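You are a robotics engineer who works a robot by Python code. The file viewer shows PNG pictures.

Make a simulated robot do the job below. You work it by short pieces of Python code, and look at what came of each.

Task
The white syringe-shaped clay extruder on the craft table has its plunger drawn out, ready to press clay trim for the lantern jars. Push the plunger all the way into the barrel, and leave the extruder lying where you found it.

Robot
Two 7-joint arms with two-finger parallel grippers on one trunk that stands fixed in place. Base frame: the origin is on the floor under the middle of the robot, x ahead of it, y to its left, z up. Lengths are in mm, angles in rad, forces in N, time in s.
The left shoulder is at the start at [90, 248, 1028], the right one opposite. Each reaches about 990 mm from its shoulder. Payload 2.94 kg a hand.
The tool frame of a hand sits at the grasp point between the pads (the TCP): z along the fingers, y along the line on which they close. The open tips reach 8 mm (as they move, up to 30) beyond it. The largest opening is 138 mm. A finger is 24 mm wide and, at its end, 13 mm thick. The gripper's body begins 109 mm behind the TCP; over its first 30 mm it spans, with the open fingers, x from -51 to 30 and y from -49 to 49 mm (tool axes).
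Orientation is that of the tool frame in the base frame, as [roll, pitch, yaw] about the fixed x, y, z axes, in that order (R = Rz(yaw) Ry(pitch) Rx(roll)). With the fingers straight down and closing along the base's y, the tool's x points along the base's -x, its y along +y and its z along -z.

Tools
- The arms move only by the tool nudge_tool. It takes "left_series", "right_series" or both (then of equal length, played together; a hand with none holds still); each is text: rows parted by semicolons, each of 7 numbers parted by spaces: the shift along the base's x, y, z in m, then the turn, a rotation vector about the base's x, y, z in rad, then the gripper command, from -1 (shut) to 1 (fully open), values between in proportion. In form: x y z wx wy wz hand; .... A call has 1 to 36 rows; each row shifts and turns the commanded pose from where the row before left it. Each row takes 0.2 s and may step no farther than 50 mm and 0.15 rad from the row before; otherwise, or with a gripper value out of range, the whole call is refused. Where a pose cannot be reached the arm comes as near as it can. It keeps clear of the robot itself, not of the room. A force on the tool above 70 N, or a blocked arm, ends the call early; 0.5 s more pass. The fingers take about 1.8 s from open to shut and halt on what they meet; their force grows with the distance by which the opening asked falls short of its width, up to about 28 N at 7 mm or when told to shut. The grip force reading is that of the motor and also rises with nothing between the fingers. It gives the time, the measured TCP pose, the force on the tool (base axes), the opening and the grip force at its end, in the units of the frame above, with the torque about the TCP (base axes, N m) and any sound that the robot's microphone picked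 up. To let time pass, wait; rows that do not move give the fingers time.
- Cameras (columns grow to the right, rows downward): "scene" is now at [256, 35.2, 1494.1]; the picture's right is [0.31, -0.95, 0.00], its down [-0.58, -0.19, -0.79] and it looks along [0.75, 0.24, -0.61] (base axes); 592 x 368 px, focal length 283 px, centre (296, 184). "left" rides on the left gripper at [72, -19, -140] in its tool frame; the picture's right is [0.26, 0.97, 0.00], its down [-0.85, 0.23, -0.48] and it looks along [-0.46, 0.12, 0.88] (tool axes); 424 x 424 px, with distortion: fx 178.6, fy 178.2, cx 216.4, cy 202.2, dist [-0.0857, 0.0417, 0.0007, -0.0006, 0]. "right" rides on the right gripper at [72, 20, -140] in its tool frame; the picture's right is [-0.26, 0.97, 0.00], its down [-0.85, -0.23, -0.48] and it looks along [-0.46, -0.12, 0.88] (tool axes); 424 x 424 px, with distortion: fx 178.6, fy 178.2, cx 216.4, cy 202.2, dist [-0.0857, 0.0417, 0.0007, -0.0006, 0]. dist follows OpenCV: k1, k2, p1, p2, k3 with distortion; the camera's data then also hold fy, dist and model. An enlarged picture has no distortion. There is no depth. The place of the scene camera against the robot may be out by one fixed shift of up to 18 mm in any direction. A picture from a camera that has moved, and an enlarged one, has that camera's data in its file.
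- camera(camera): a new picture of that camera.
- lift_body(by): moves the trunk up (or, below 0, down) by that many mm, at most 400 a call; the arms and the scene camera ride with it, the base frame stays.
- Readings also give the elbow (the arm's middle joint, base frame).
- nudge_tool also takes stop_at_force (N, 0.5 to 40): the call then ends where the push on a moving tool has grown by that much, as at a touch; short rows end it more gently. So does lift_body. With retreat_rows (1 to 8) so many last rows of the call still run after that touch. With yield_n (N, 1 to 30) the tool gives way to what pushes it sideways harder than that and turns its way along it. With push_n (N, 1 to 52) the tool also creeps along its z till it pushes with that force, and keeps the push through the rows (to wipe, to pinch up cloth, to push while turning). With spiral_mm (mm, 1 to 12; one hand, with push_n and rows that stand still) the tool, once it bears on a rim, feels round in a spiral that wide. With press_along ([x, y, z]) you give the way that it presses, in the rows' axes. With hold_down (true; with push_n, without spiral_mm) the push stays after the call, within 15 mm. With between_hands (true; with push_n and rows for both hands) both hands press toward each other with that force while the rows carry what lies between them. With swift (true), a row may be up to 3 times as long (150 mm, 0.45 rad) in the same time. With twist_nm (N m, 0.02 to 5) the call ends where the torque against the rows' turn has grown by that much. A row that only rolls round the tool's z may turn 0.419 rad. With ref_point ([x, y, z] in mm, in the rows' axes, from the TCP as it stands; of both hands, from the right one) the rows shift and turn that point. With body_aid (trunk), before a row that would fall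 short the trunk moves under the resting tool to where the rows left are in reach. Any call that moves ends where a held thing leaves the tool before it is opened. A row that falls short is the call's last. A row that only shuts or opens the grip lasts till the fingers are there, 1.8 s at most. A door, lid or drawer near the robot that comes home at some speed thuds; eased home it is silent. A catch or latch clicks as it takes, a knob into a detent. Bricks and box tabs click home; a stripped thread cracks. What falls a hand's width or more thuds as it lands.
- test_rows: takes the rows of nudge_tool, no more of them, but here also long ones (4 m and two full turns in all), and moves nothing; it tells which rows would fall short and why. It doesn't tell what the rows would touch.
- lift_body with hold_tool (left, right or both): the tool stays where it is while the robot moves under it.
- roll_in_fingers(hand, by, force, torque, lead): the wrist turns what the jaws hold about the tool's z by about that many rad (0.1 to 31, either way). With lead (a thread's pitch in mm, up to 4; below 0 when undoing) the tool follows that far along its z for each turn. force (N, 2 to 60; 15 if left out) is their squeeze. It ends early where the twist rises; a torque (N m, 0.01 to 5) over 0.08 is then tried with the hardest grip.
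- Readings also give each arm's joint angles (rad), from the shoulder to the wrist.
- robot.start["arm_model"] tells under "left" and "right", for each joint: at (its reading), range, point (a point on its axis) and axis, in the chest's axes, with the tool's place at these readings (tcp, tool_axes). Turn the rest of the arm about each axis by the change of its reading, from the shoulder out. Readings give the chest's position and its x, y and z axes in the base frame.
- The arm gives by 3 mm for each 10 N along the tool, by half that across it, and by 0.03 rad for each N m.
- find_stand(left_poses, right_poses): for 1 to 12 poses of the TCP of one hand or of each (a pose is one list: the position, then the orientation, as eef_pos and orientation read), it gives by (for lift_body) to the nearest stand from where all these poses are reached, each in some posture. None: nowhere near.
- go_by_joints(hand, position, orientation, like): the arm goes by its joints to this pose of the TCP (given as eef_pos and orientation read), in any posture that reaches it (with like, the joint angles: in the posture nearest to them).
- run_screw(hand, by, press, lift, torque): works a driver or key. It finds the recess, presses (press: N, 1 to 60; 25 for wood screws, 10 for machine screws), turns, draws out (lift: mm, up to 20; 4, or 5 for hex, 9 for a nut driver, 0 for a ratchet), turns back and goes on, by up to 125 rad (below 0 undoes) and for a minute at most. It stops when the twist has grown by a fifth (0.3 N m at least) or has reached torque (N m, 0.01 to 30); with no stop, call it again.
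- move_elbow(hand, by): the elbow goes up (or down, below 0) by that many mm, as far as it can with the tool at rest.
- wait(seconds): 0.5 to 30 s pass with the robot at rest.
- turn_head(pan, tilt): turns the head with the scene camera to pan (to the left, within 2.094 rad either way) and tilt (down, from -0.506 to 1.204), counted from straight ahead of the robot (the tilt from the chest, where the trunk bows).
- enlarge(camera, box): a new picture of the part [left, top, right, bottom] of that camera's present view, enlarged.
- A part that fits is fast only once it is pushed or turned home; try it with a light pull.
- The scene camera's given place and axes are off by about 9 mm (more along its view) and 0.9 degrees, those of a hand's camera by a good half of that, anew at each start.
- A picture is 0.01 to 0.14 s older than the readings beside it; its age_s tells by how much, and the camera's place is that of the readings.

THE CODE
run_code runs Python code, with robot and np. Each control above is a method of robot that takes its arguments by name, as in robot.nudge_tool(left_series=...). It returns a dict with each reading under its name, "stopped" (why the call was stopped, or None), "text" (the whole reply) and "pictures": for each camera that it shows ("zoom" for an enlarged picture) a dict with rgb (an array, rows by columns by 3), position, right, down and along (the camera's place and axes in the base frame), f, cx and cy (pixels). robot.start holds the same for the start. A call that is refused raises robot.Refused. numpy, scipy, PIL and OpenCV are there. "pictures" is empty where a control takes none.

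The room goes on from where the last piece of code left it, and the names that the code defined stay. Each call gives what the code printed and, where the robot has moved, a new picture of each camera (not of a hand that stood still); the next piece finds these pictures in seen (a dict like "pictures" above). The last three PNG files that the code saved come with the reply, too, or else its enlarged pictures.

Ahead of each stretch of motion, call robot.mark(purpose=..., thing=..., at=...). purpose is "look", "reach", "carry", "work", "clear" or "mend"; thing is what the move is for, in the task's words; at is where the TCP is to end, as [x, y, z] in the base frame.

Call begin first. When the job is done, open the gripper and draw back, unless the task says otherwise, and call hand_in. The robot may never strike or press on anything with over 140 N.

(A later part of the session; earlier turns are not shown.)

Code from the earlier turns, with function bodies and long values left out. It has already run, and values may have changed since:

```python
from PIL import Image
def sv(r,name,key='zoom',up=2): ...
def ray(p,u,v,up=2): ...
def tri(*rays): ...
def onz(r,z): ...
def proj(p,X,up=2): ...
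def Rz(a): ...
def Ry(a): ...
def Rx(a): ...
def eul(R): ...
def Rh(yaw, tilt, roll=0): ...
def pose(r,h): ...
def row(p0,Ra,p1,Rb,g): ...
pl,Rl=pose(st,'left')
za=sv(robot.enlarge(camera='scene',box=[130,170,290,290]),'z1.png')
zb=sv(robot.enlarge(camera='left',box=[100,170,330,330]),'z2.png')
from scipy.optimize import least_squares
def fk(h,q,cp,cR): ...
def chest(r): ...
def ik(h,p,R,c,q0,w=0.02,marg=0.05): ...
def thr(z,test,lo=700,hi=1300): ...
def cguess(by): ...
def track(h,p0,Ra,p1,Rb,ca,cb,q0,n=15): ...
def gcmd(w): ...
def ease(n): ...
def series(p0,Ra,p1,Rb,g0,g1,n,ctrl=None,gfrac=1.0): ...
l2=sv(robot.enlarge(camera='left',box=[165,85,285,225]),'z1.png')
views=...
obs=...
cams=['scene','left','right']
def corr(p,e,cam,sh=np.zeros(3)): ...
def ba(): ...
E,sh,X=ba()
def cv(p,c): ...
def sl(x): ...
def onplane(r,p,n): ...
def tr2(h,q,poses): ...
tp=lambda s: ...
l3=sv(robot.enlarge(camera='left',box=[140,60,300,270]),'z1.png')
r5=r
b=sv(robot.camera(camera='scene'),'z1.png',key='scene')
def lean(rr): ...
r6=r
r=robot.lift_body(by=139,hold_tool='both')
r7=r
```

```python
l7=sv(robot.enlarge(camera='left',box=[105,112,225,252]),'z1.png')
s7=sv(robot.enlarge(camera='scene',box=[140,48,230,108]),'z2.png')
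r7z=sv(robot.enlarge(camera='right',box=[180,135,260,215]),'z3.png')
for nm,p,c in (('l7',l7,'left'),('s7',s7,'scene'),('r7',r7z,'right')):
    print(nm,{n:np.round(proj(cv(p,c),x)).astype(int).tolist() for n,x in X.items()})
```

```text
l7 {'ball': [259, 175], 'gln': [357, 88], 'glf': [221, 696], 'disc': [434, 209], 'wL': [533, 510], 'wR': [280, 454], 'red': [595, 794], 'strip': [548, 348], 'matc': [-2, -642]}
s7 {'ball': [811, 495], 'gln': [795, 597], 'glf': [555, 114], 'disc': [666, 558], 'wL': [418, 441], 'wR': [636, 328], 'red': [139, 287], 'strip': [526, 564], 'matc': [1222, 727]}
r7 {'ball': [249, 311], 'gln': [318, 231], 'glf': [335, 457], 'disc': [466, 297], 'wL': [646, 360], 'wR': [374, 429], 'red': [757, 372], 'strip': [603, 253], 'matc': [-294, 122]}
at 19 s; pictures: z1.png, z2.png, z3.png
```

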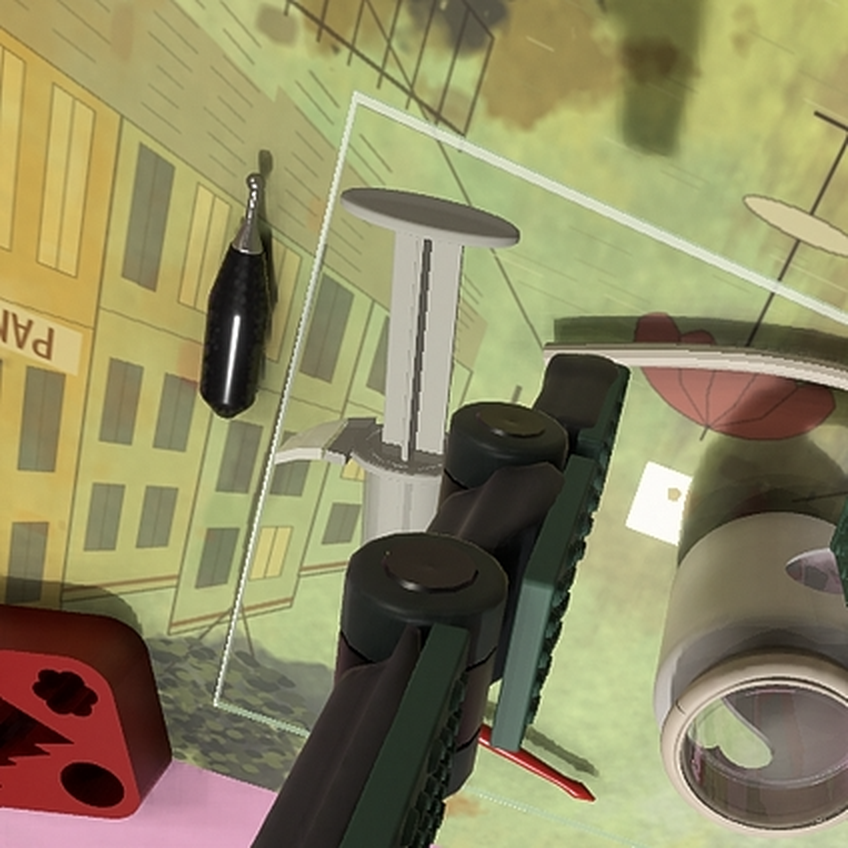

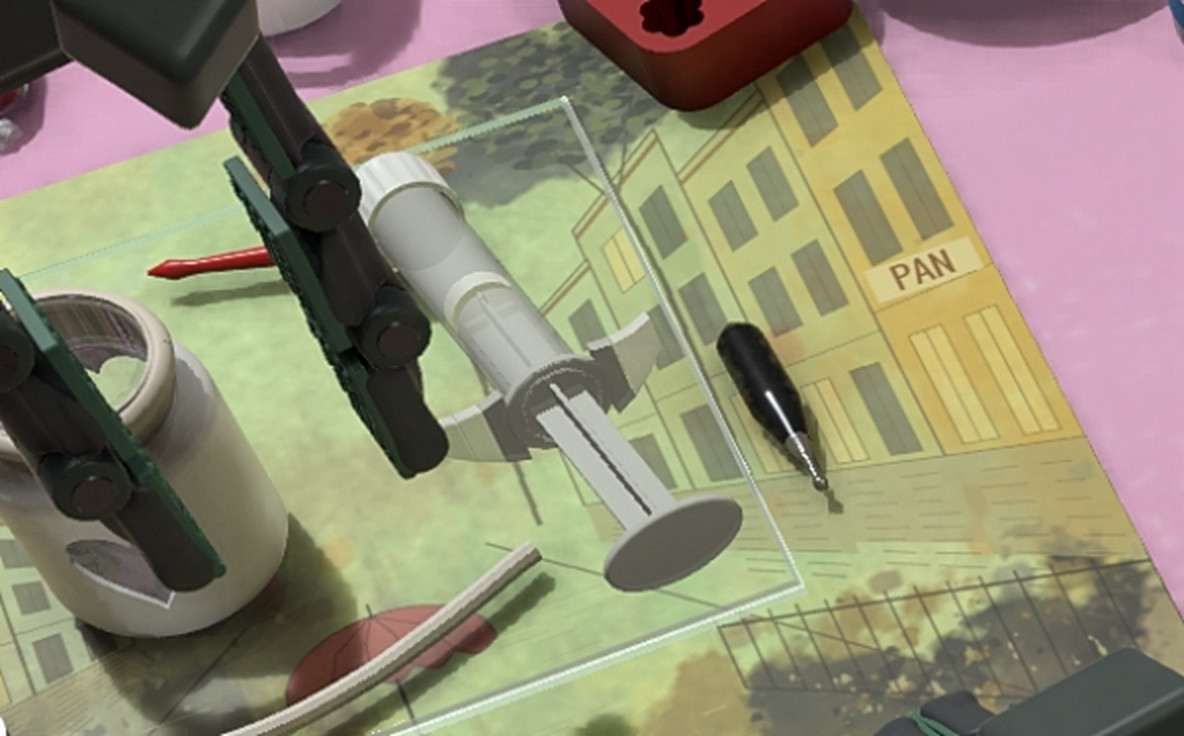

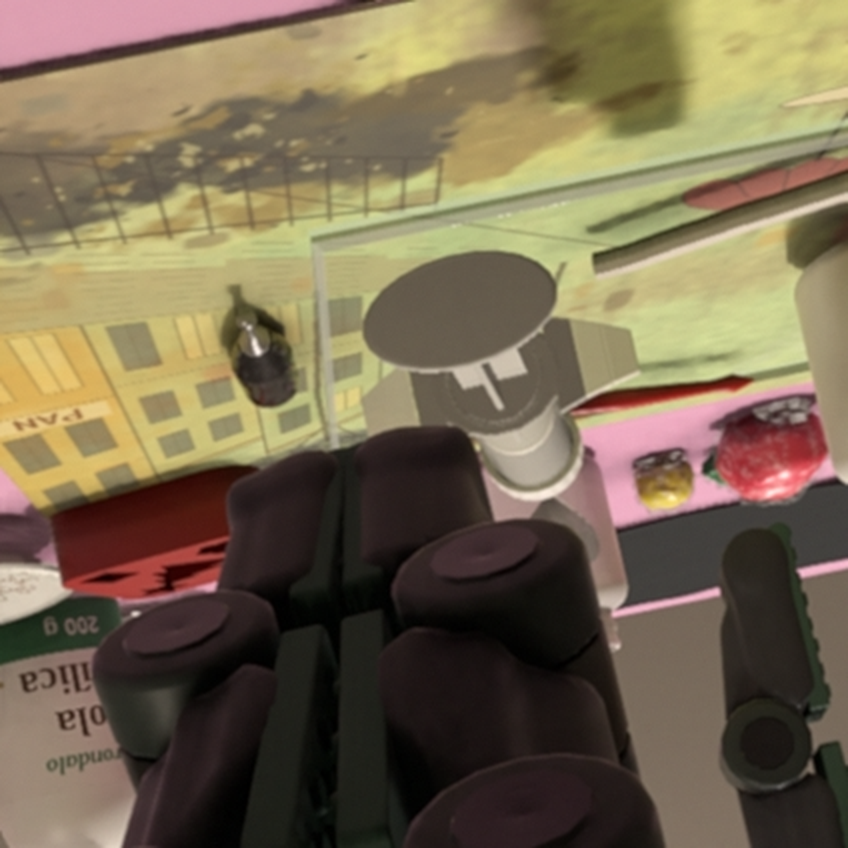

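```python
views.update({'l7':(l7,'left'),'s7':(s7,'scene'),'r7':(r7z,'right'),'l3':(l3,'left')})
new={'l7':{'ball':(254,180),'gln':(356,93),'glf':(216,704),'disc':(431,215),'wR':(273,459),'red':(594,799),'strip':(545,352)},
's7':{'ball':(820,481),'gln':(802,583),'glf':(565,98),'disc':(675,545),'wR':(647,314),'red':(148,272),'strip':(535,551)},
'r7':{'ball':(243,320),'gln':(313,240),'disc':(460,308),'wL':(638,370),'red':(752,381),'strip':(595,264)},
'l3':{'ball':(330,95),'gln':(426,32),'glf':(187,517),'disc':(471,138),'wL':(477,395),'wR':(300,324),'red':(442,619),'strip':(513,272)}}
for v,d in new.items():
    for n,uv in d.items(): obs[n][v]=uv
E,sh,X=ba()
D=X['disc'].copy(); L2=cv(l2,'left'); L3=cv(l3,'left')
zc=D[2]+0.2
m1=(onz(ray(L2,361,425),zc)+onz(ray(L2,447,446),zc))/2; m2=(onz(ray(L2,264,690),zc)+onz(ray(L2,355,720),zc))/2
a=m2-D; a[2]=0; a/=np.linalg.norm(a); lat=np.array([-a[1],a[0],0]); yaw=np.arctan2(a[1],a[0]); print(np.degrees(yaw),(m1-D)@lat,(m1-D)@a)
print('jar top',tri(ray(cv(l7,'left'),790,750),ray(L3,653,575),ray(cv(za,'scene'),221,447)))
c1=chest(r7); pl7,Rl7=pose(r7,'left'); pr7,Rr7=pose(r7,'right')
G=D+a*88
for tl in (10,13,16,20):
    R=Rh(yaw,np.radians(tl)); g=G-R[:,2]*23
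    print(tl,g); tr2('left',r7['left_joint angles'],[(g-R[:,2]*40,R),(g,R)])
    print(robot.test_rows(left_series=series(pl7,Rl7,g-R[:,2]*40,R,gcmd(42),gcmd(42),5)+'; '+series(g-R[:,2]*40,R,g,R,gcmd(42),gcmd(42),4))['text'])
for b in (72,80):
    R=Rh(yaw,np.radians(b)); print(b)
    tp=lambda s:D+a*s+[0,0,50]-30*R[:,2]
    tr2('right',r7['right_joint angles'],[(tp(s),R) for s in (-80,-40,-10,20)])
    print(robot.test_rows(right_series=series(pr7,Rr7,tp(-80),R,-1,-1,6)+'; '+series(tp(-80),R,tp(0),R,-1,-1,6))['text'])
```

```text
rms 0.8676657988907165 max 2.25782734273333
[[-4.74  1.86 12.58]
 [ 1.56  3.67 -6.42]
 [ 3.65  6.77 -2.44]] [[-0.02  0.71 -1.06]
 [-0.06  0.17  0.23]
 [-0.4  -0.26 -0.36]] [1.87 9.37 1.84]
ball [724.04 477.83 776.74] [1.45 1.41 1.93]
gln [696.23 470.5  772.82] [1.42 1.38 1.91]
glf [823.14 598.88 773.48] [1.7  1.64 2.17]
disc [688.14 495.96 786.  ] [1.36 1.37 1.89]
wL [698.79 564.37 791.12] [1.28 1.36 1.95]
wR [747.99 531.68 790.77] [1.42 1.43 1.98]
red [730.74 664.13 778.54] [1.28 1.54 2.14]
strip [682.55 533.5  776.63] [1.3  1.34 1.92]
matc [695.03 358.6  769.72] [2.53 1.78 2.98]
56.96895376382873 -0.04645838752253521 60.25953960478919
jar top (array([653.96, 615.73, 832.96]), [np.float64(3.1305942707134666), np.float64(2.259277471916825), np.float64(1.5574481557870297)])
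10 [733.93 566.38 808.66]
   [-1.15  2.57  1.1   1.06  1.97 -1.26  1.17] 0.0 [ 354.4   475.89 1155.  ]
   [-1.15  2.57  1.    1.11  2.01 -1.14  1.18] 7.2 [ 354.01  478.03 1151.51]
left hand would fall short: row 4, 5, 7, 9 (row 4: joint 1, 2 at its end (1 is at the shoulder); short by 10.0 mm and 0.017 rad; another posture of the arm reaches the last pose; with body_aid the robot looks for a place from which the rows are in reach)
13 [733.28 565.4  808.42]
   [-1.05  2.56  0.94  1.16  1.99 -1.17  1.23] 0.0 [ 348.32  473.16 1173.73]
   [-1.15  2.57  1.    1.15  1.94 -1.12  1.24] 2.1 [ 354.01  478.04 1151.51]
left hand would fall short: row 5, 7, 8 (row 5: joint 1, 2 at its end (1 is at the shoulder); short by 8.0 mm and 0.017 rad; another posture of the arm reaches the last pose; with body_aid the robot looks for a place from which the rows are in reach)
16 [732.65 564.42 808.11]
   [-1.01  2.54  0.9   1.26  1.92 -1.12  1.31] 0.0 [ 340.53  477.96 1180.82]
   [-1.11  2.57  0.93  1.21  1.91 -1.07  1.3 ] 0.0 [ 351.97  476.62 1159.43]
left hand would fall short: row 7, 8 (row 7: joint 1, 2 at its end (1 is at the shoulder); short by 8.0 mm and 0.0 rad; another posture of the arm reaches the last pose; with body_aid the robot looks for a place from which the rows are in reach)
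20 [731.82 563.14 807.62]
   [-0.97  2.52  0.86  1.37  1.81 -1.08  1.43] 0.0 [ 331.99  483.35 1187.32]
   [-1.06  2.55  0.86  1.32  1.81 -1.01  1.42] 0.0 [ 345.78  478.83 1168.95]
left hand would fall short: row 9 (row 9: joint 1, 2 at its end (1 is at the shoulder); short by 6.0 mm and 0.0 rad; another posture of the arm reaches the last pose; with body_aid the robot looks for a place from which the rows are in reach)
72
   [ 1.47  0.1  -1.37  1.43  0.05 -0.66  1.29] 0.0 [ 460.34 -151.07  905.18]
   [ 1.52  0.01 -1.36  1.24  0.08 -0.57  1.28] 0.0 [ 451.74 -113.73  914.4 ]
   [ 1.56 -0.07 -1.36  1.08  0.12 -0.49  1.27] 0.0 [441.18 -82.73 922.62]
   [ 1.6  -0.17 -1.36  0.87  0.17 -0.39  1.25] 0.0 [424.7  -47.13 932.64]
every row is in reach
80
   [ 1.31  0.06 -1.28  1.37 -0.25 -0.56  1.34] 0.0 [ 432.84 -153.01  848.61]
   [ 1.35 -0.04 -1.25  1.17 -0.25 -0.47  1.35] 0.0 [ 425.07 -114.14  858.66]
   [ 1.38 -0.13 -1.22  0.99 -0.27 -0.38  1.35] 0.0 [414.51 -81.44 867.66]
   [ 1.42 -0.25 -1.15  0.77 -0.32 -0.27  1.36] 0.0 [396.4  -42.52 878.9 ]
every row is in reach
at 19 s; pictures: scene
```

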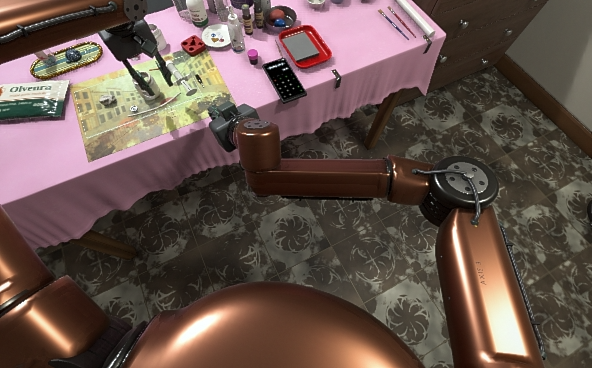

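```python
f7=sv(robot.enlarge(camera='left',box=[165,150,285,250]),'z1.png')
for s_,tl in ((85,20),(85,22),(85,24),(85,26)):
    R=Rh(yaw,np.radians(tl)); g=D+a*s_-R[:,2]*23
    for dz in (0,-9):
        gg=g+[0,0,dz]
        print(s_,tl,dz,robot.test_rows(left_series=series(pl7,Rl7,gg-R[:,2]*40,R,gcmd(42),gcmd(42),5)+'; '+series(gg-R[:,2]*40,R,gg,R,gcmd(42),gcmd(42),4))['text'][:140])
Image.fromarray(np.asarray(zb['rgb']).astype('uint8')).crop((0,30,130,160)).resize((780,780),Image.LANCZOS).save('z2.png')
Image.fromarray(np.asarray(zb['rgb']).astype('uint8')).crop((294,100,424,230)).resize((780,780),Image.LANCZOS).save('z3.png')
```

```text
85 20 0 every row is in reach
85 20 -9 left hand would fall short: row 9 (row 9: joint 1, 2 at its end (1 is at the shoulder); short by 8.0 mm and 0.0 rad; another posture of the 
85 22 0 every row is in reach
85 22 -9 every row is in reach
85 24 0 every row is in reach
85 24 -9 every row is in reach
85 26 0 every row is in reach
85 26 -9 every row is in reach
at 19 s; pictures: scene, z1.png, z2.png, z3.png
```

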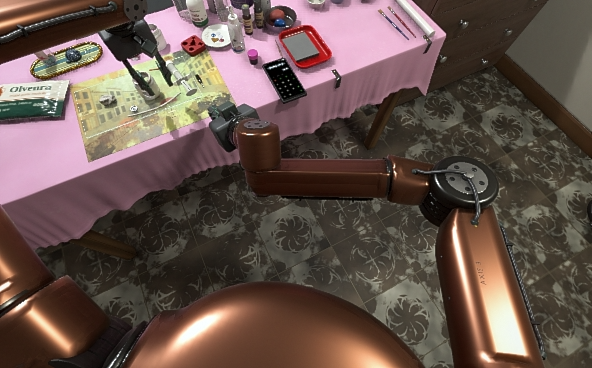

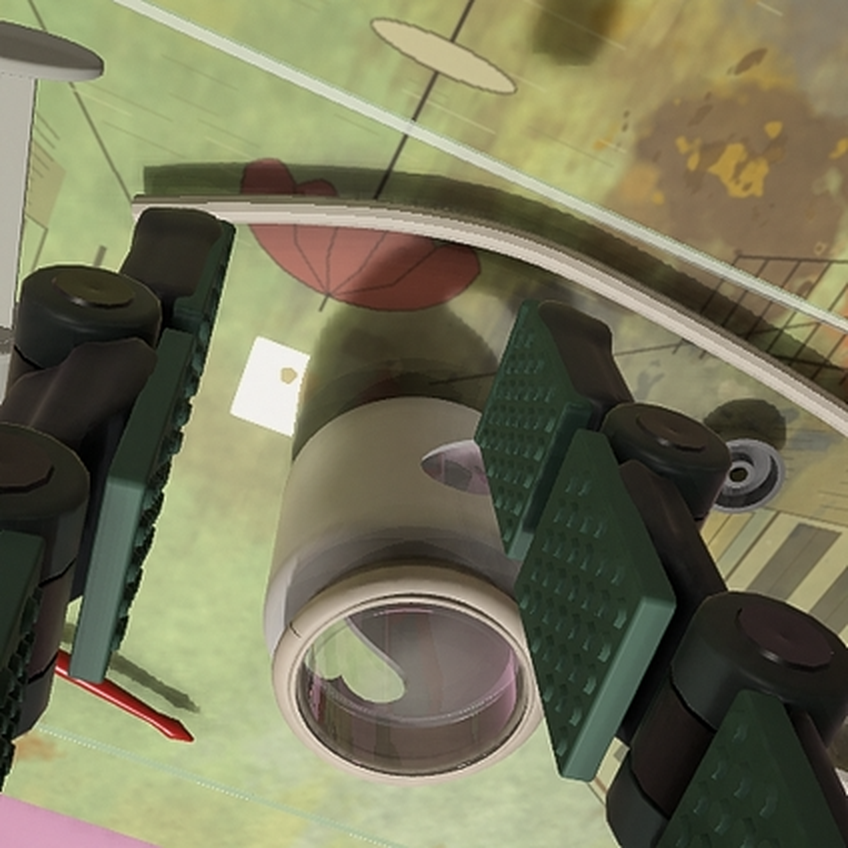

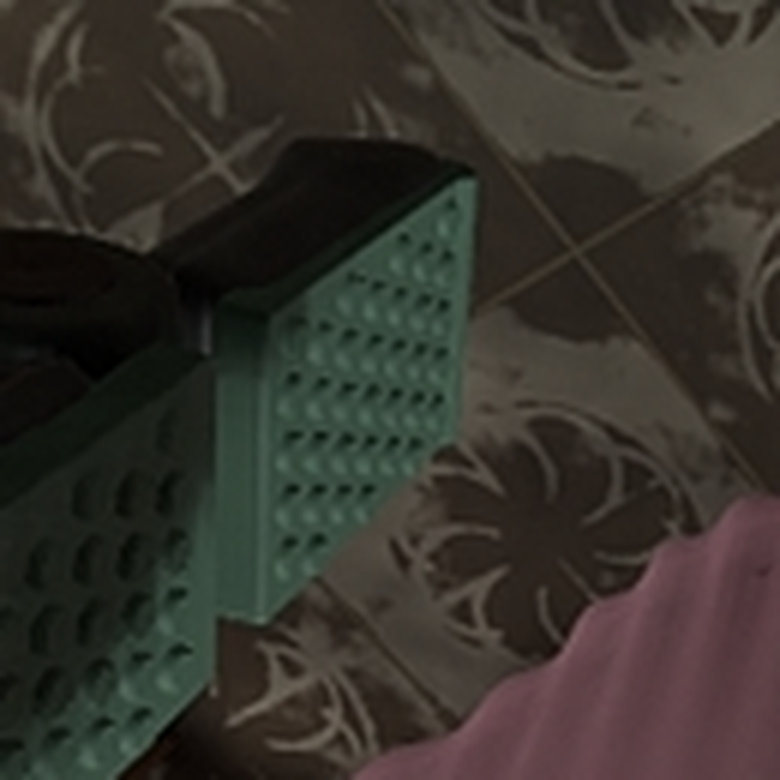

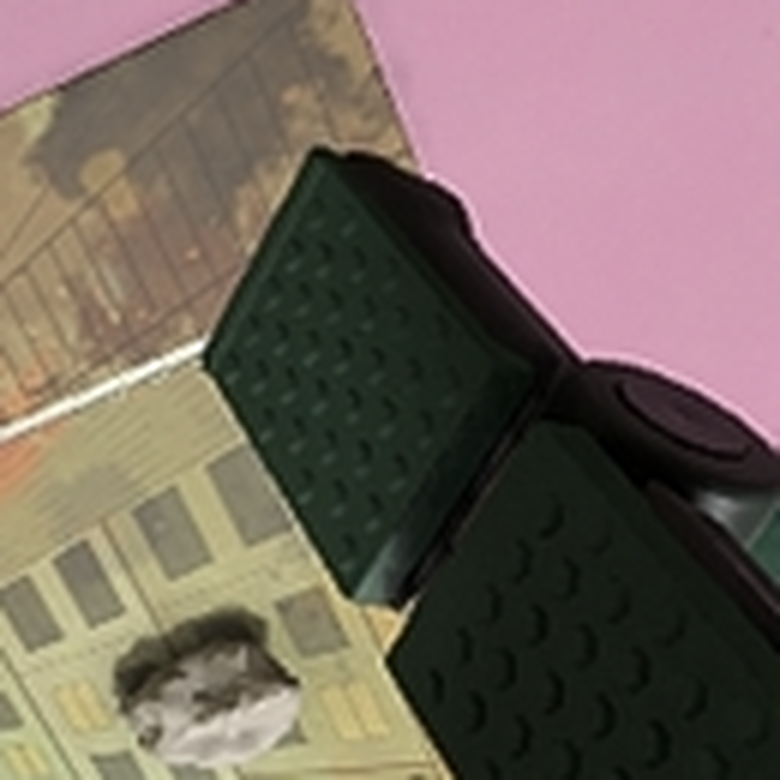

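```python
fobs=[(zb,pl,Rl,138.1,0,[((1,-1,0),(158.7,119.3)),((-1,-1,0),(153.3,209)),((1,-1,1),(90,166.7)),((-1,-1,1),(87.3,267.3)),((1,1,0),(692.7,250)),((-1,1,0),(656,320)),((1,1,1),(753.7,322.3)),((-1,1,1),(705.3,399.3))]),
(f7,pl7,Rl7,42.0,1,[((1,1,0),(524,301)),((-1,1,0),(474,442)),((1,1,1),(570,405)),((-1,1,1),(506,556)),((1,-1,0),(235,227))])]
tilted=['l2','s2','r2','l3']
def ba2(useview):
    names=list(obs); X0=[X[n] for n in names]; nv=len(useview)
    def f(x):
        E=x[:18].reshape(3,6); sh=x[18:21]; w,zt0,zt1,ln,yo=x[21:26]; V=x[26:26+6*nv].reshape(nv,6); Xs=x[26+6*nv:].reshape(-1,3); res=[]
        c={v:corr(corr(views[v][0],E[cams.index(views[v][1])],views[v][1],sh),V[i],'') for i,v in enumerate(useview)}
        for n,Xi in zip(names,Xs):
            for v,uv in obs[n].items():
                if v not in c: continue
                p=c[v]; dep=(Xi-p['position'])@p['along']
                res+=list((proj(p,Xi)-uv)/(2*p['f'])*dep/(0.3+dep*0.0005))
        for pic,p0,Ra,op,k,lst in fobs:
            p=corr(pic,E[1],'left')
            for (sx,sy,b),uv in lst:
                Xi=p0+Ra@np.array([sx*w,sy*(op/2+yo),(zt0,zt1)[k]-b*ln]); dep=(Xi-p['position'])@p['along']
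                res+=list((proj(p,Xi)-uv)/(2*p['f'])*dep/0.7)
        for i,v in enumerate(useview):
            k=3 if v in tilted else 1
            res+=list(V[i,:3]/(0.7*k))+list(V[i,3:]/(0.002*k))
        res+=list(E[0,:3]/6)+list(E[0,3:]/0.01)+list(E[1:,:3].ravel()/3.5)+list(E[1:,3:].ravel()/0.006)+list(sh/8)+[(w-12)/2,(zt0-8)/2,(zt1-28)/3,(yo-0.7)/1]
        return np.array(res)
    x0=np.r_[np.zeros(21),12,8,28,28,0.7,np.zeros(6*nv),np.ravel(X0)]
    s=least_squares(f,x0,x_scale='jac')
    sd=np.sqrt(np.diag(np.linalg.inv(s.jac.T@s.jac)))[26+6*nv:].reshape(-1,3)
    E=s.x[:18].reshape(3,6); Xs=dict(zip(names,s.x[26+6*nv:].reshape(-1,3)))
    print('rms',np.sqrt(np.mean(s.fun**2)),'max',np.abs(s.fun).max()); print(E[:,:3],np.degrees(E[:,3:]),s.x[18:21],'pad',s.x[21:26])
    for (n,x),d in zip(Xs.items(),sd):
        if n in('disc','gln','glf','wL','wR'): print(n,x,d)
    return E,s.x[18:21],Xs
_=ba2(['zs','zl','za','zb','l7','s7','r7'])
E,sh,X=ba2(list(views))
```

```text
rms 0.5207404694040028 max 2.204511161096151
[[-2.22 -0.42  9.36]
 [-3.14  1.02  0.62]
 [-0.76  1.25 -0.2 ]] [[-0.15  0.45 -0.93]
 [-0.1   0.61  0.13]
 [-0.04 -0.06 -0.04]] [ 3.42  5.5  -4.25] pad [11.72  8.   28.05 33.22  1.2 ]
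gln [699.4  471.22 765.  ] [1.28 1.08 2.38]
glf [827.05 600.64 764.77] [2.56 1.79 3.  ]
disc [691.21 496.54 778.34] [1.23 1.06 2.33]
wL [702.24 566.13 782.88] [1.43 1.31 2.39]
wR [752.27 532.87 782.34] [1.78 1.28 2.65]
rms 0.5508939073310374 max 2.1491184154134264
[[-2.94  1.09 10.18]
 [-3.19  0.88  0.85]
 [ 0.52  2.66 -2.39]] [[ 0.08  0.45 -0.96]
 [-0.15  0.62  0.12]
 [ 0.05 -0.28  0.02]] [ 4.76  7.6  -9.38] pad [11.71  8.03 27.98 33.15  1.14]
gln [699.61 471.33 764.97] [1.04 0.97 2.12]
glf [826.35 600.46 765.56] [1.7  1.43 2.44]
disc [691.37 496.76 778.41] [0.99 0.95 2.08]
wL [701.75 565.64 783.54] [1.04 1.09 2.12]
wR [751.4  532.76 783.18] [1.21 1.07 2.18]
at 19 s; pictures: none, as the robot has not moved
```

```python
D=X['disc'].copy(); L2=cv(l2,'left'); zc=D[2]+0.2
wm=(X['wL']+X['wR'])/2; wd=X['wL']-X['wR']; print('wing mid yaw',np.degrees(np.arctan2(*(wm-D)[1::-1])),'wing normal',np.degrees(np.arctan2(wd[1],wd[0]))-90)
yaw=np.radians(56.6); a=np.array([np.cos(yaw),np.sin(yaw),0]); lat=np.array([-a[1],a[0],0])
RL=Rh(yaw,np.radians(23)); G=D+a*86
g=G-RL[:,2]*21.5
pre=g-RL[:,2]*26
ser=series(pl7,Rl7,pre,RL,gcmd(42),gcmd(36),8,ctrl=[700,525,865])
t=robot.test_rows(left_series=ser)['text']; print(t)
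if 'every row' in t:
    robot.mark(purpose='reach',thing='clay extruder',at=list(g))
    r=robot.nudge_tool(left_series=ser); print(pre,eul(RL)); print(r['text']); r8=r; lean(r8)
    l8=sv(robot.enlarge(camera='left',box=[140,90,300,270]),'z1.png')
    s8=sv(robot.enlarge(camera='scene',box=[140,48,230,108]),'z2.png')
    r8z=sv(robot.enlarge(camera='right',box=[180,135,260,215]),'z3.png')
```

```text
wing mid yaw 56.12280619905303 wing normal 56.47949795386924
every row is in reach
[728.49 553.07 822.13] [np.float64(-3.141592653589793), np.float64(0.4014257279586959), np.float64(-2.1537362969610028)]
t: 22.6
left_eef_pos: [758.7, 570.2, 834.2]
left_orientation: [-3.11, 0.458, -2.103]
left_force: [-0.5, -0.3, 0.3]
left_torque: [-0.02, 0.03, 0.01]
left_grip_width: 36.6
left_finger_force: 0.1
left_joint angles: [-1.073, 2.553, 0.922, 1.3, 1.67, -1.025, 1.522]
left_elbow: [348.7, 477.9, 1166.7]
right_eef_pos: [598.4, 352.5, 858.7]
right_orientation: [3.138, 1.017, -2.191]
right_force: [0.0, -0.5, 0.0]
right_torque: [0.02, 0.01, -0.01]
right_grip_width: 0.0
right_finger_force: 21.8
right_joint angles: [1.662, 0.246, -1.417, 1.717, 0.454, -0.916, 1.257]
right_elbow: [489.5, -180.5, 985.4]
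left joints allow a turn about the tool's z of: [4.538, -1.396]
trunk travel left (down, up): [-200.0, 534.0]
chest position: [77.9, 1.1, 1029.4]
chest axes: [[0.9763, -0.0002, -0.2165], [0.0, 1.0, -0.0008], [0.2165, 0.0008, 0.9763]]
head pan, tilt: [0.3, 1.148]
stops so far: 1
elbow mismatch [array([-0.58, -0.41,  0.03]), array([-0.2 , -0.11, -1.41])] chest [  77.9    1.1 1029.4] pitch 0.218
at 23 s; pictures: scene, left, z1.png, z2.png, z3.png
```

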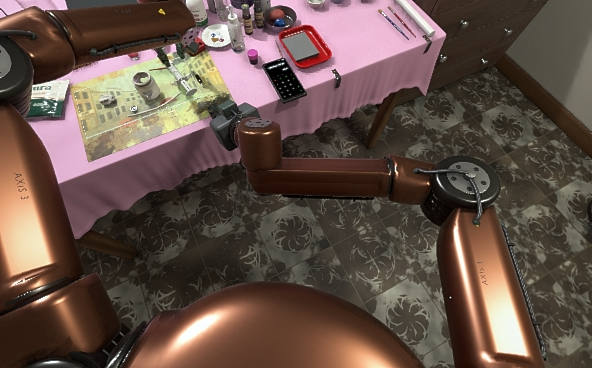

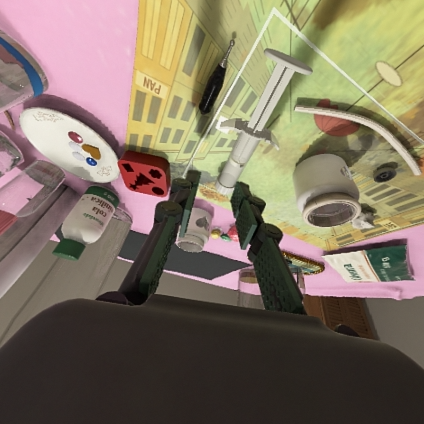

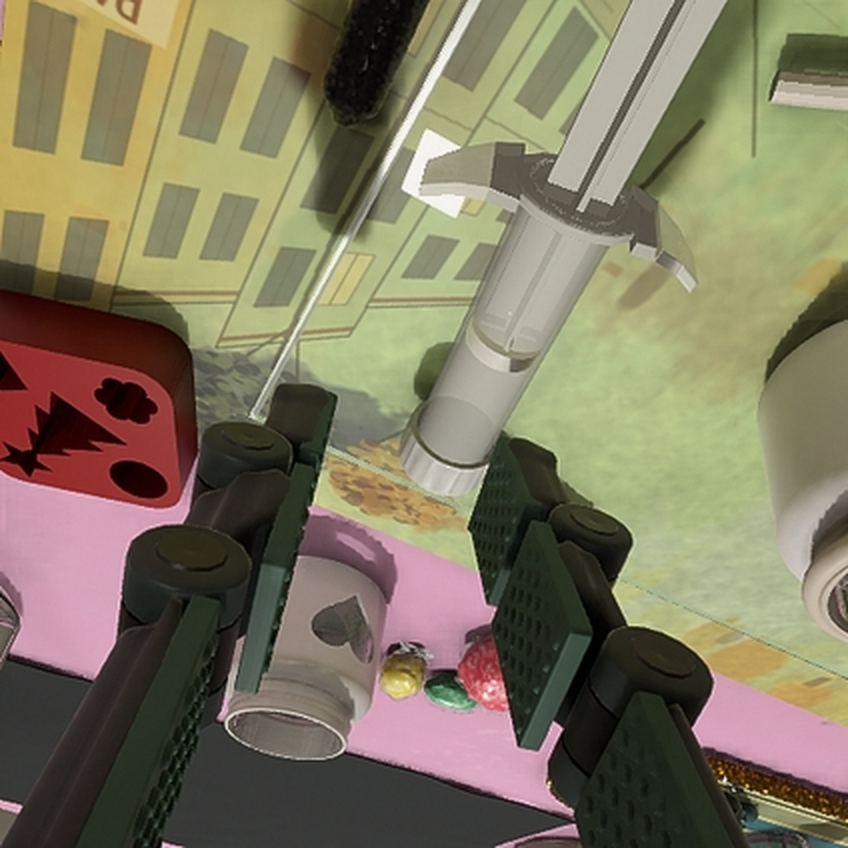

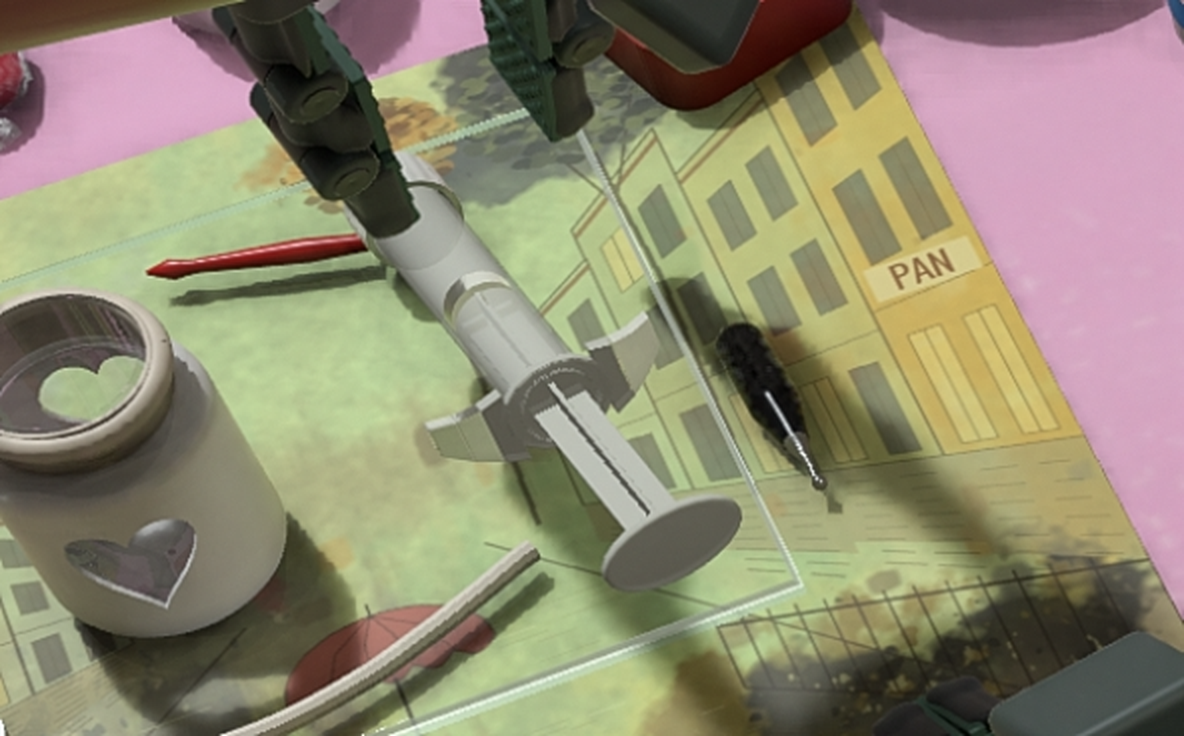

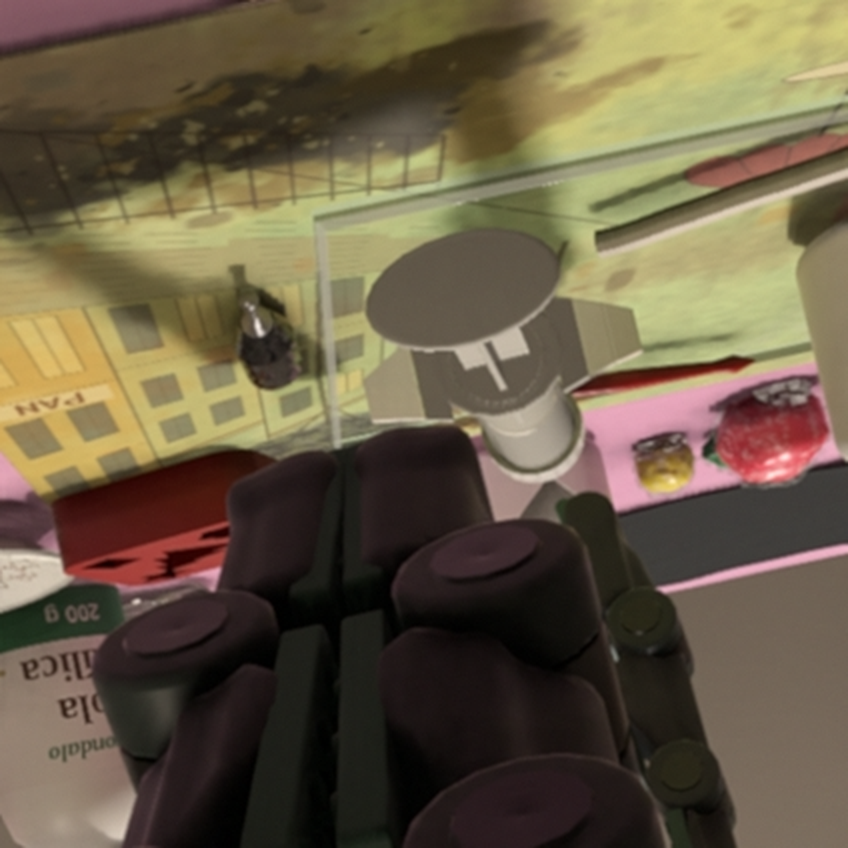

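```python
for i in range(2):
    r=robot.wait(seconds=1.5); print(r['t'],r['left_eef_pos'],r['left_orientation'],r['right_eef_pos'],r['right_orientation'],r['left_joint angles'],r['chest position'])
r9=r
```

```text
24.1 [758.9, 569.2, 835.3] [-3.111, 0.457, -2.106] [598.2, 352.6, 858.8] [3.138, 1.017, -2.191] [-1.075, 2.557, 0.922, 1.299, 1.67, -1.025, 1.522] [77.9, 1.1, 1029.4]
25.6 [759.2, 569.0, 832.9] [-3.106, 0.462, -2.101] [598.2, 352.6, 858.9] [3.138, 1.017, -2.191] [-1.073, 2.555, 0.918, 1.309, 1.662, -1.016, 1.534] [77.8, 1.2, 1029.4]
at 26 s; pictures: scene
```

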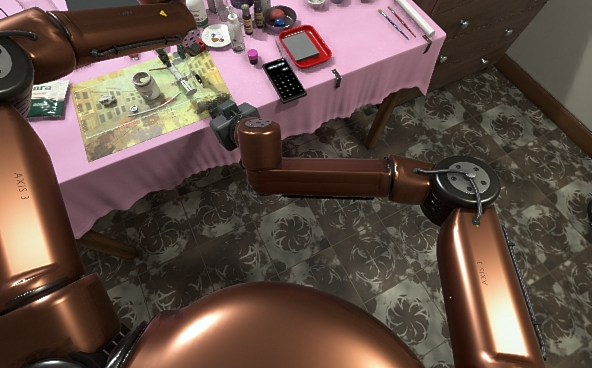

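```python
print(robot.test_rows(left_series='0 0 0 0 0 0 %.3f'%gcmd(36))['text'])
pl9,Rl9=pose(r9,'left')
ser=series(pl9,Rl9,pre,RL,gcmd(36),gcmd(36),6,ctrl=pre+[8,6,10])
t=robot.test_rows(left_series=ser)['text']; print(t)
if 'every row' in t:
    robot.mark(purpose='mend',thing='clay extruder',at=list(pre))
    r=robot.nudge_tool(left_series=ser,stop_at_force=5); print(pre,eul(RL)); print(r['text']); r10=r
    l10=sv(robot.enlarge(camera='left',box=[140,90,300,270]),'z1.png')
    s10=sv(robot.enlarge(camera='scene',box=[140,48,230,108]),'z2.png')
    r10z=sv(robot.enlarge(camera='right',box=[180,135,260,215]),'z3.png')
```

```text
every row is in reach
every row is in reach
[728.49 553.07 822.13] [np.float64(-3.141592653589793), np.float64(0.4014257279586959), np.float64(-2.1537362969610028)]
t: 27.7
left_eef_pos: [730.8, 550.9, 823.2]
left_orientation: [-3.138, 0.404, -2.152]
left_force: [-0.2, -0.2, -1.1]
left_torque: [0.06, 0.0, 0.01]
left_grip_width: 36.6
left_finger_force: 0.1
left_joint angles: [-1.04, 2.503, 0.911, 1.421, 1.676, -1.04, 1.525]
left_elbow: [335.3, 491.0, 1173.2]
right_eef_pos: [598.3, 352.5, 858.8]
right_orientation: [3.138, 1.017, -2.191]
right_force: [-0.6, 1.6, 0.2]
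right_torque: [0.0, 0.0, 0.0]
right_grip_width: 0.0
right_finger_force: 22.1
right_joint angles: [1.662, 0.246, -1.417, 1.717, 0.454, -0.916, 1.257]
right_elbow: [489.5, -180.5, 985.4]
left joints allow a turn about the tool's z of: [4.538, -1.396]
trunk travel left (down, up): [-200.0, 534.0]
chest position: [77.9, 1.1, 1029.4]
chest axes: [[0.9763, -0.0002, -0.2164], [0.0, 1.0, -0.0007], [0.2164, 0.0007, 0.9763]]
head pan, tilt: [0.3, 1.148]
stops so far: 1
at 28 s; pictures: scene, left, z1.png, z2.png, z3.png
```

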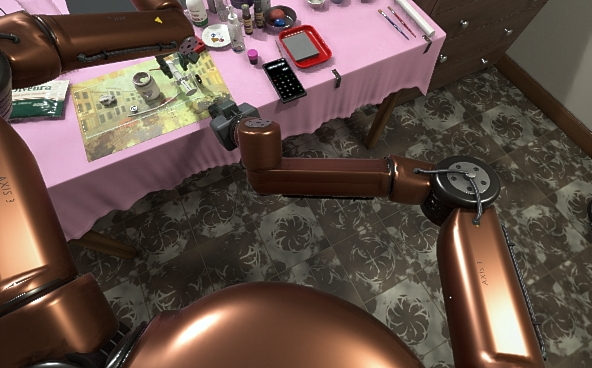

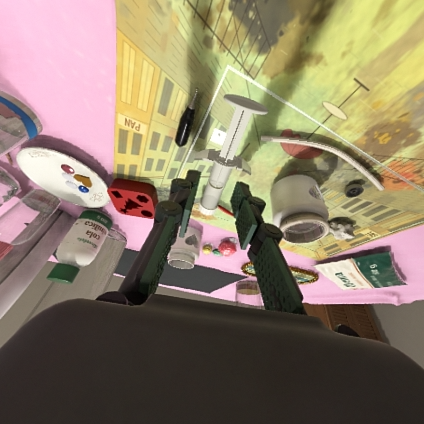

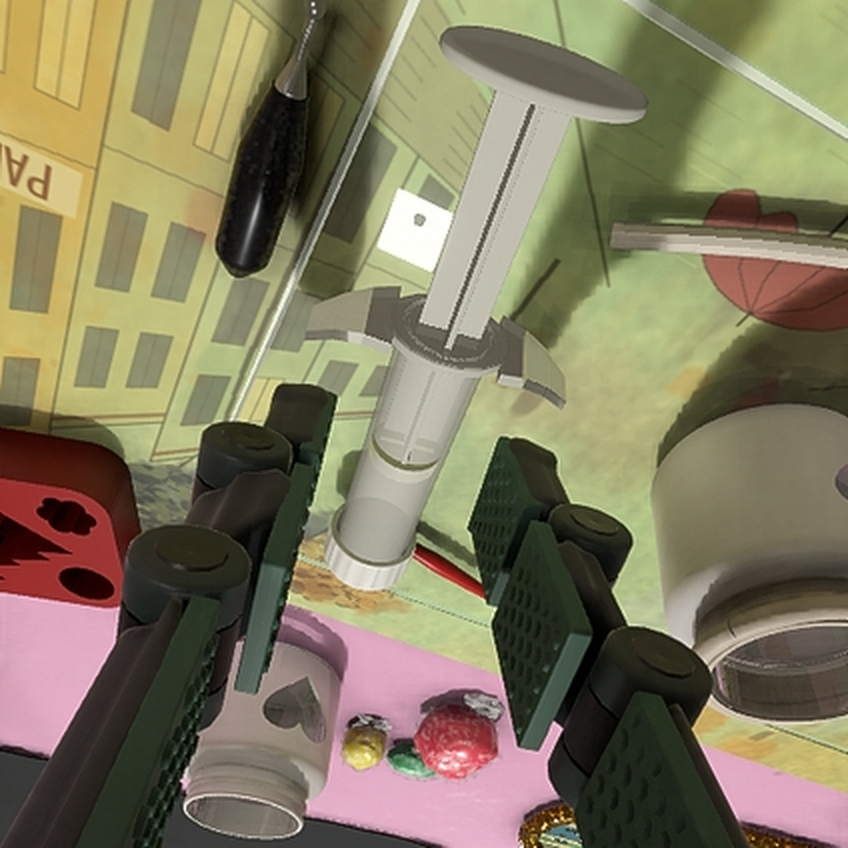

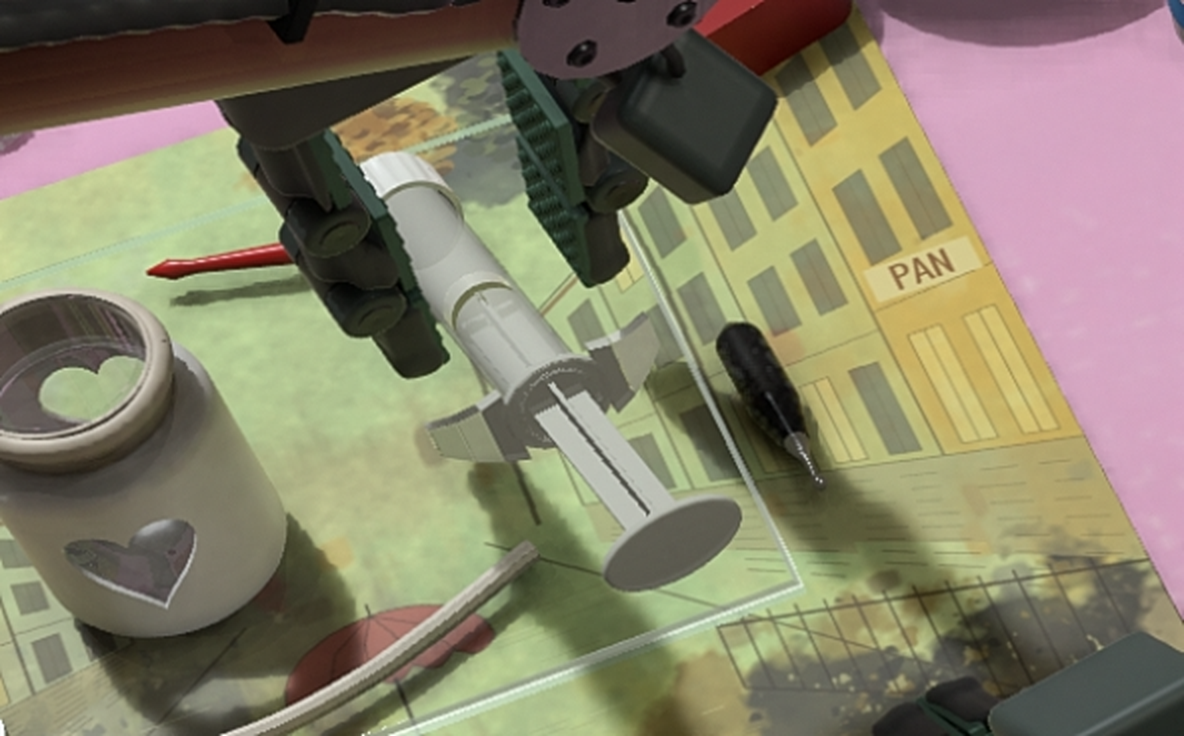

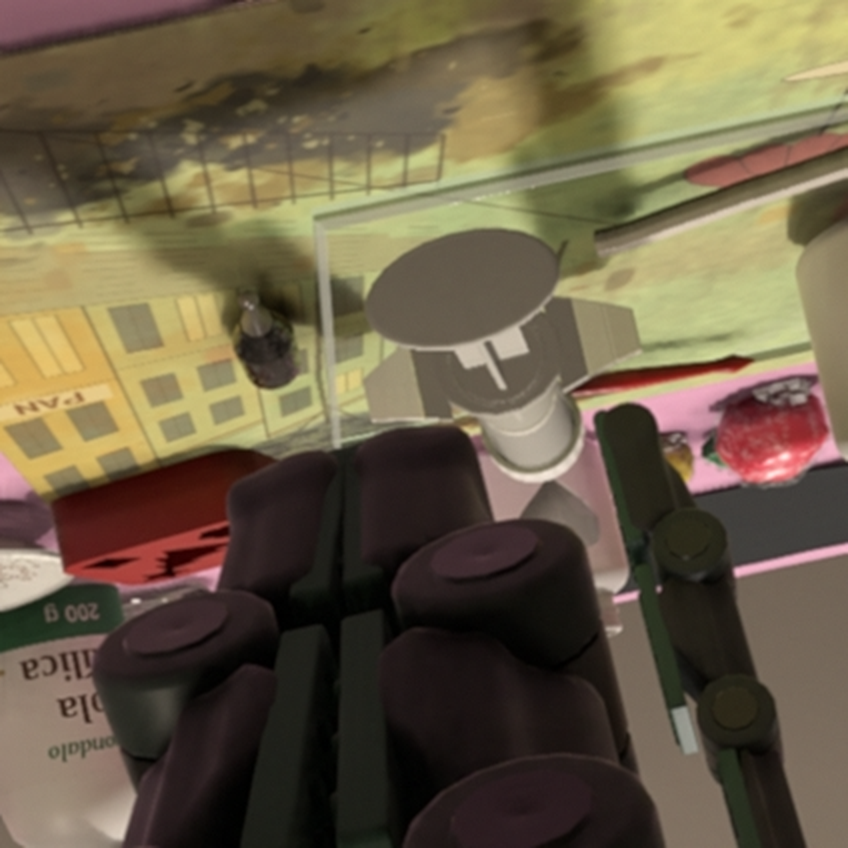

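```python
views.update({'l8':(l8,'left'),'l10':(l10,'left'),'r10':(r10z,'right')})
new={'l8':{'wR':(420,191),'wL':(692,290),'strip':(772,92),'glf':(255,421)},
'l10':{'ball':(314,8),'disc':(544,68),'wR':(305,337),'wL':(561,406),'strip':(611,238)},
'r10':{'ball':(247,298),'gln':(316,218),'disc':(463,286),'wL':(640,350),'wR':(372,421),'red':(754,361),'strip':(597,243)}}
for v,d in new.items():
    for n,uv in d.items(): obs[n][v]=uv
E,sh,X=ba2(list(views))
pl10,Rl10=pose(r10,'left'); L10=cv(l10,'left'); D=X['disc'].copy()
zc=D[2]+0.2
for nm,uv1,uv2 in (('disc',(440,41),(648,108)),('bar1',(391,356),(478,382)),('bar2',(343,500),(417,525)),('cap',(326,548),(413,565))):
    A=onz(ray(L10,*uv1),zc); B=onz(ray(L10,*uv2),zc); m=(A+B)/2
    print(nm,m,'s',round((m-D)@a,1),'lat',round((m-D)@lat,1),'w',round(np.linalg.norm(A-B),1),'tool',Rl10.T@(m-pl10))
# left finger tip seen by the right camera
R10=cv(r10z,'right')
for sx in (-11.7,11.7):
  for sy in (-1,1):
    print(sx,sy,proj(R10,pl10+Rl10@np.array([sx,sy*19.4,28.3])))
```

```text
rms 0.6009552960687045 max 2.093954101925577
[[-2.24  1.54 10.58]
 [-3.18  1.15  1.17]
 [ 0.4   2.68 -3.22]] [[ 0.1   0.38 -0.97]
 [-0.03  0.62  0.15]
 [-0.01 -0.25 -0.  ]] [  5.24   6.55 -10.14] pad [11.69  8.17 28.08 33.17  1.07]
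gln [700.37 471.17 763.3 ] [0.75 0.86 1.63]
glf [827.13 600.67 764.16] [1.19 1.3  1.85]
disc [692.09 496.58 776.8 ] [0.69 0.85 1.58]
wL [702.5  565.59 781.95] [0.67 0.98 1.59]
wR [752.18 532.66 781.6 ] [0.79 0.96 1.63]
disc [692.81 496.65 777.  ] s 0.5 lat -0.6 w 36.8 tool [79.03  2.02 16.45]
bar1 [729.47 551.2  777.  ] s 66.2 lat -1.1 w 21.0 tool [18.6   1.43 42.28]
bar2 [759.52 595.77 777.  ] s 119.9 lat -1.7 w 22.2 tool [-30.82   0.86  63.42]
cap [769.78 614.01 777.  ] s 140.8 lat -0.2 w 26.6 tool [-50.02   2.33  71.62]
-11.7 -1 [451.35 524.7 ]
-11.7 1 [617.64 481.04]
11.7 -1 [427.75 470.54]
11.7 1 [602.24 423.77]
at 28 s; pictures: none, as the robot has not moved
```

```python
G=D+a*86-lat*1.0+[0,0,0.2]; g=G-RL[:,2]*21.5
ser=series(pl10,Rl10,g,RL,gcmd(36),gcmd(36),6)
t=robot.test_rows(left_series=ser)['text']; print(t)
robot.mark(purpose='reach',thing='clay extruder',at=list(g))
r=robot.nudge_tool(left_series=ser,stop_at_force=4); print(g); print(r['stopped'],r['left_eef_pos'],r['left_orientation'],r['left_force'],r['left_joint angles']); r11=r
if r['stopped'] is None and np.linalg.norm(np.array(r['left_eef_pos'])-g)<3.5 and abs(r['left_force'][2])<3:
    r=robot.nudge_tool(left_series='0 0 0 0 0 0 -1'); print(r['text']); r12=r
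l12=sv(robot.enlarge(camera='left',box=[140,90,300,270]),'z1.png')
s12=sv(robot.enlarge(camera='scene',box=[140,48,230,108]),'z2.png')
r12z=sv(robot.enlarge(camera='right',box=[190,135,260,205]),'z3.png')
```

```text
every row is in reach
[735.64 560.81 796.79]
None [734.7, 561.9, 797.5] [3.14, 0.395, -2.157] [-1.8, -0.7, 3.3] [-1.1, 2.532, 0.906, 1.367, 1.695, -0.993, 1.497]
at 30 s; pictures: scene, left, z1.png, z2.png, z3.png
```

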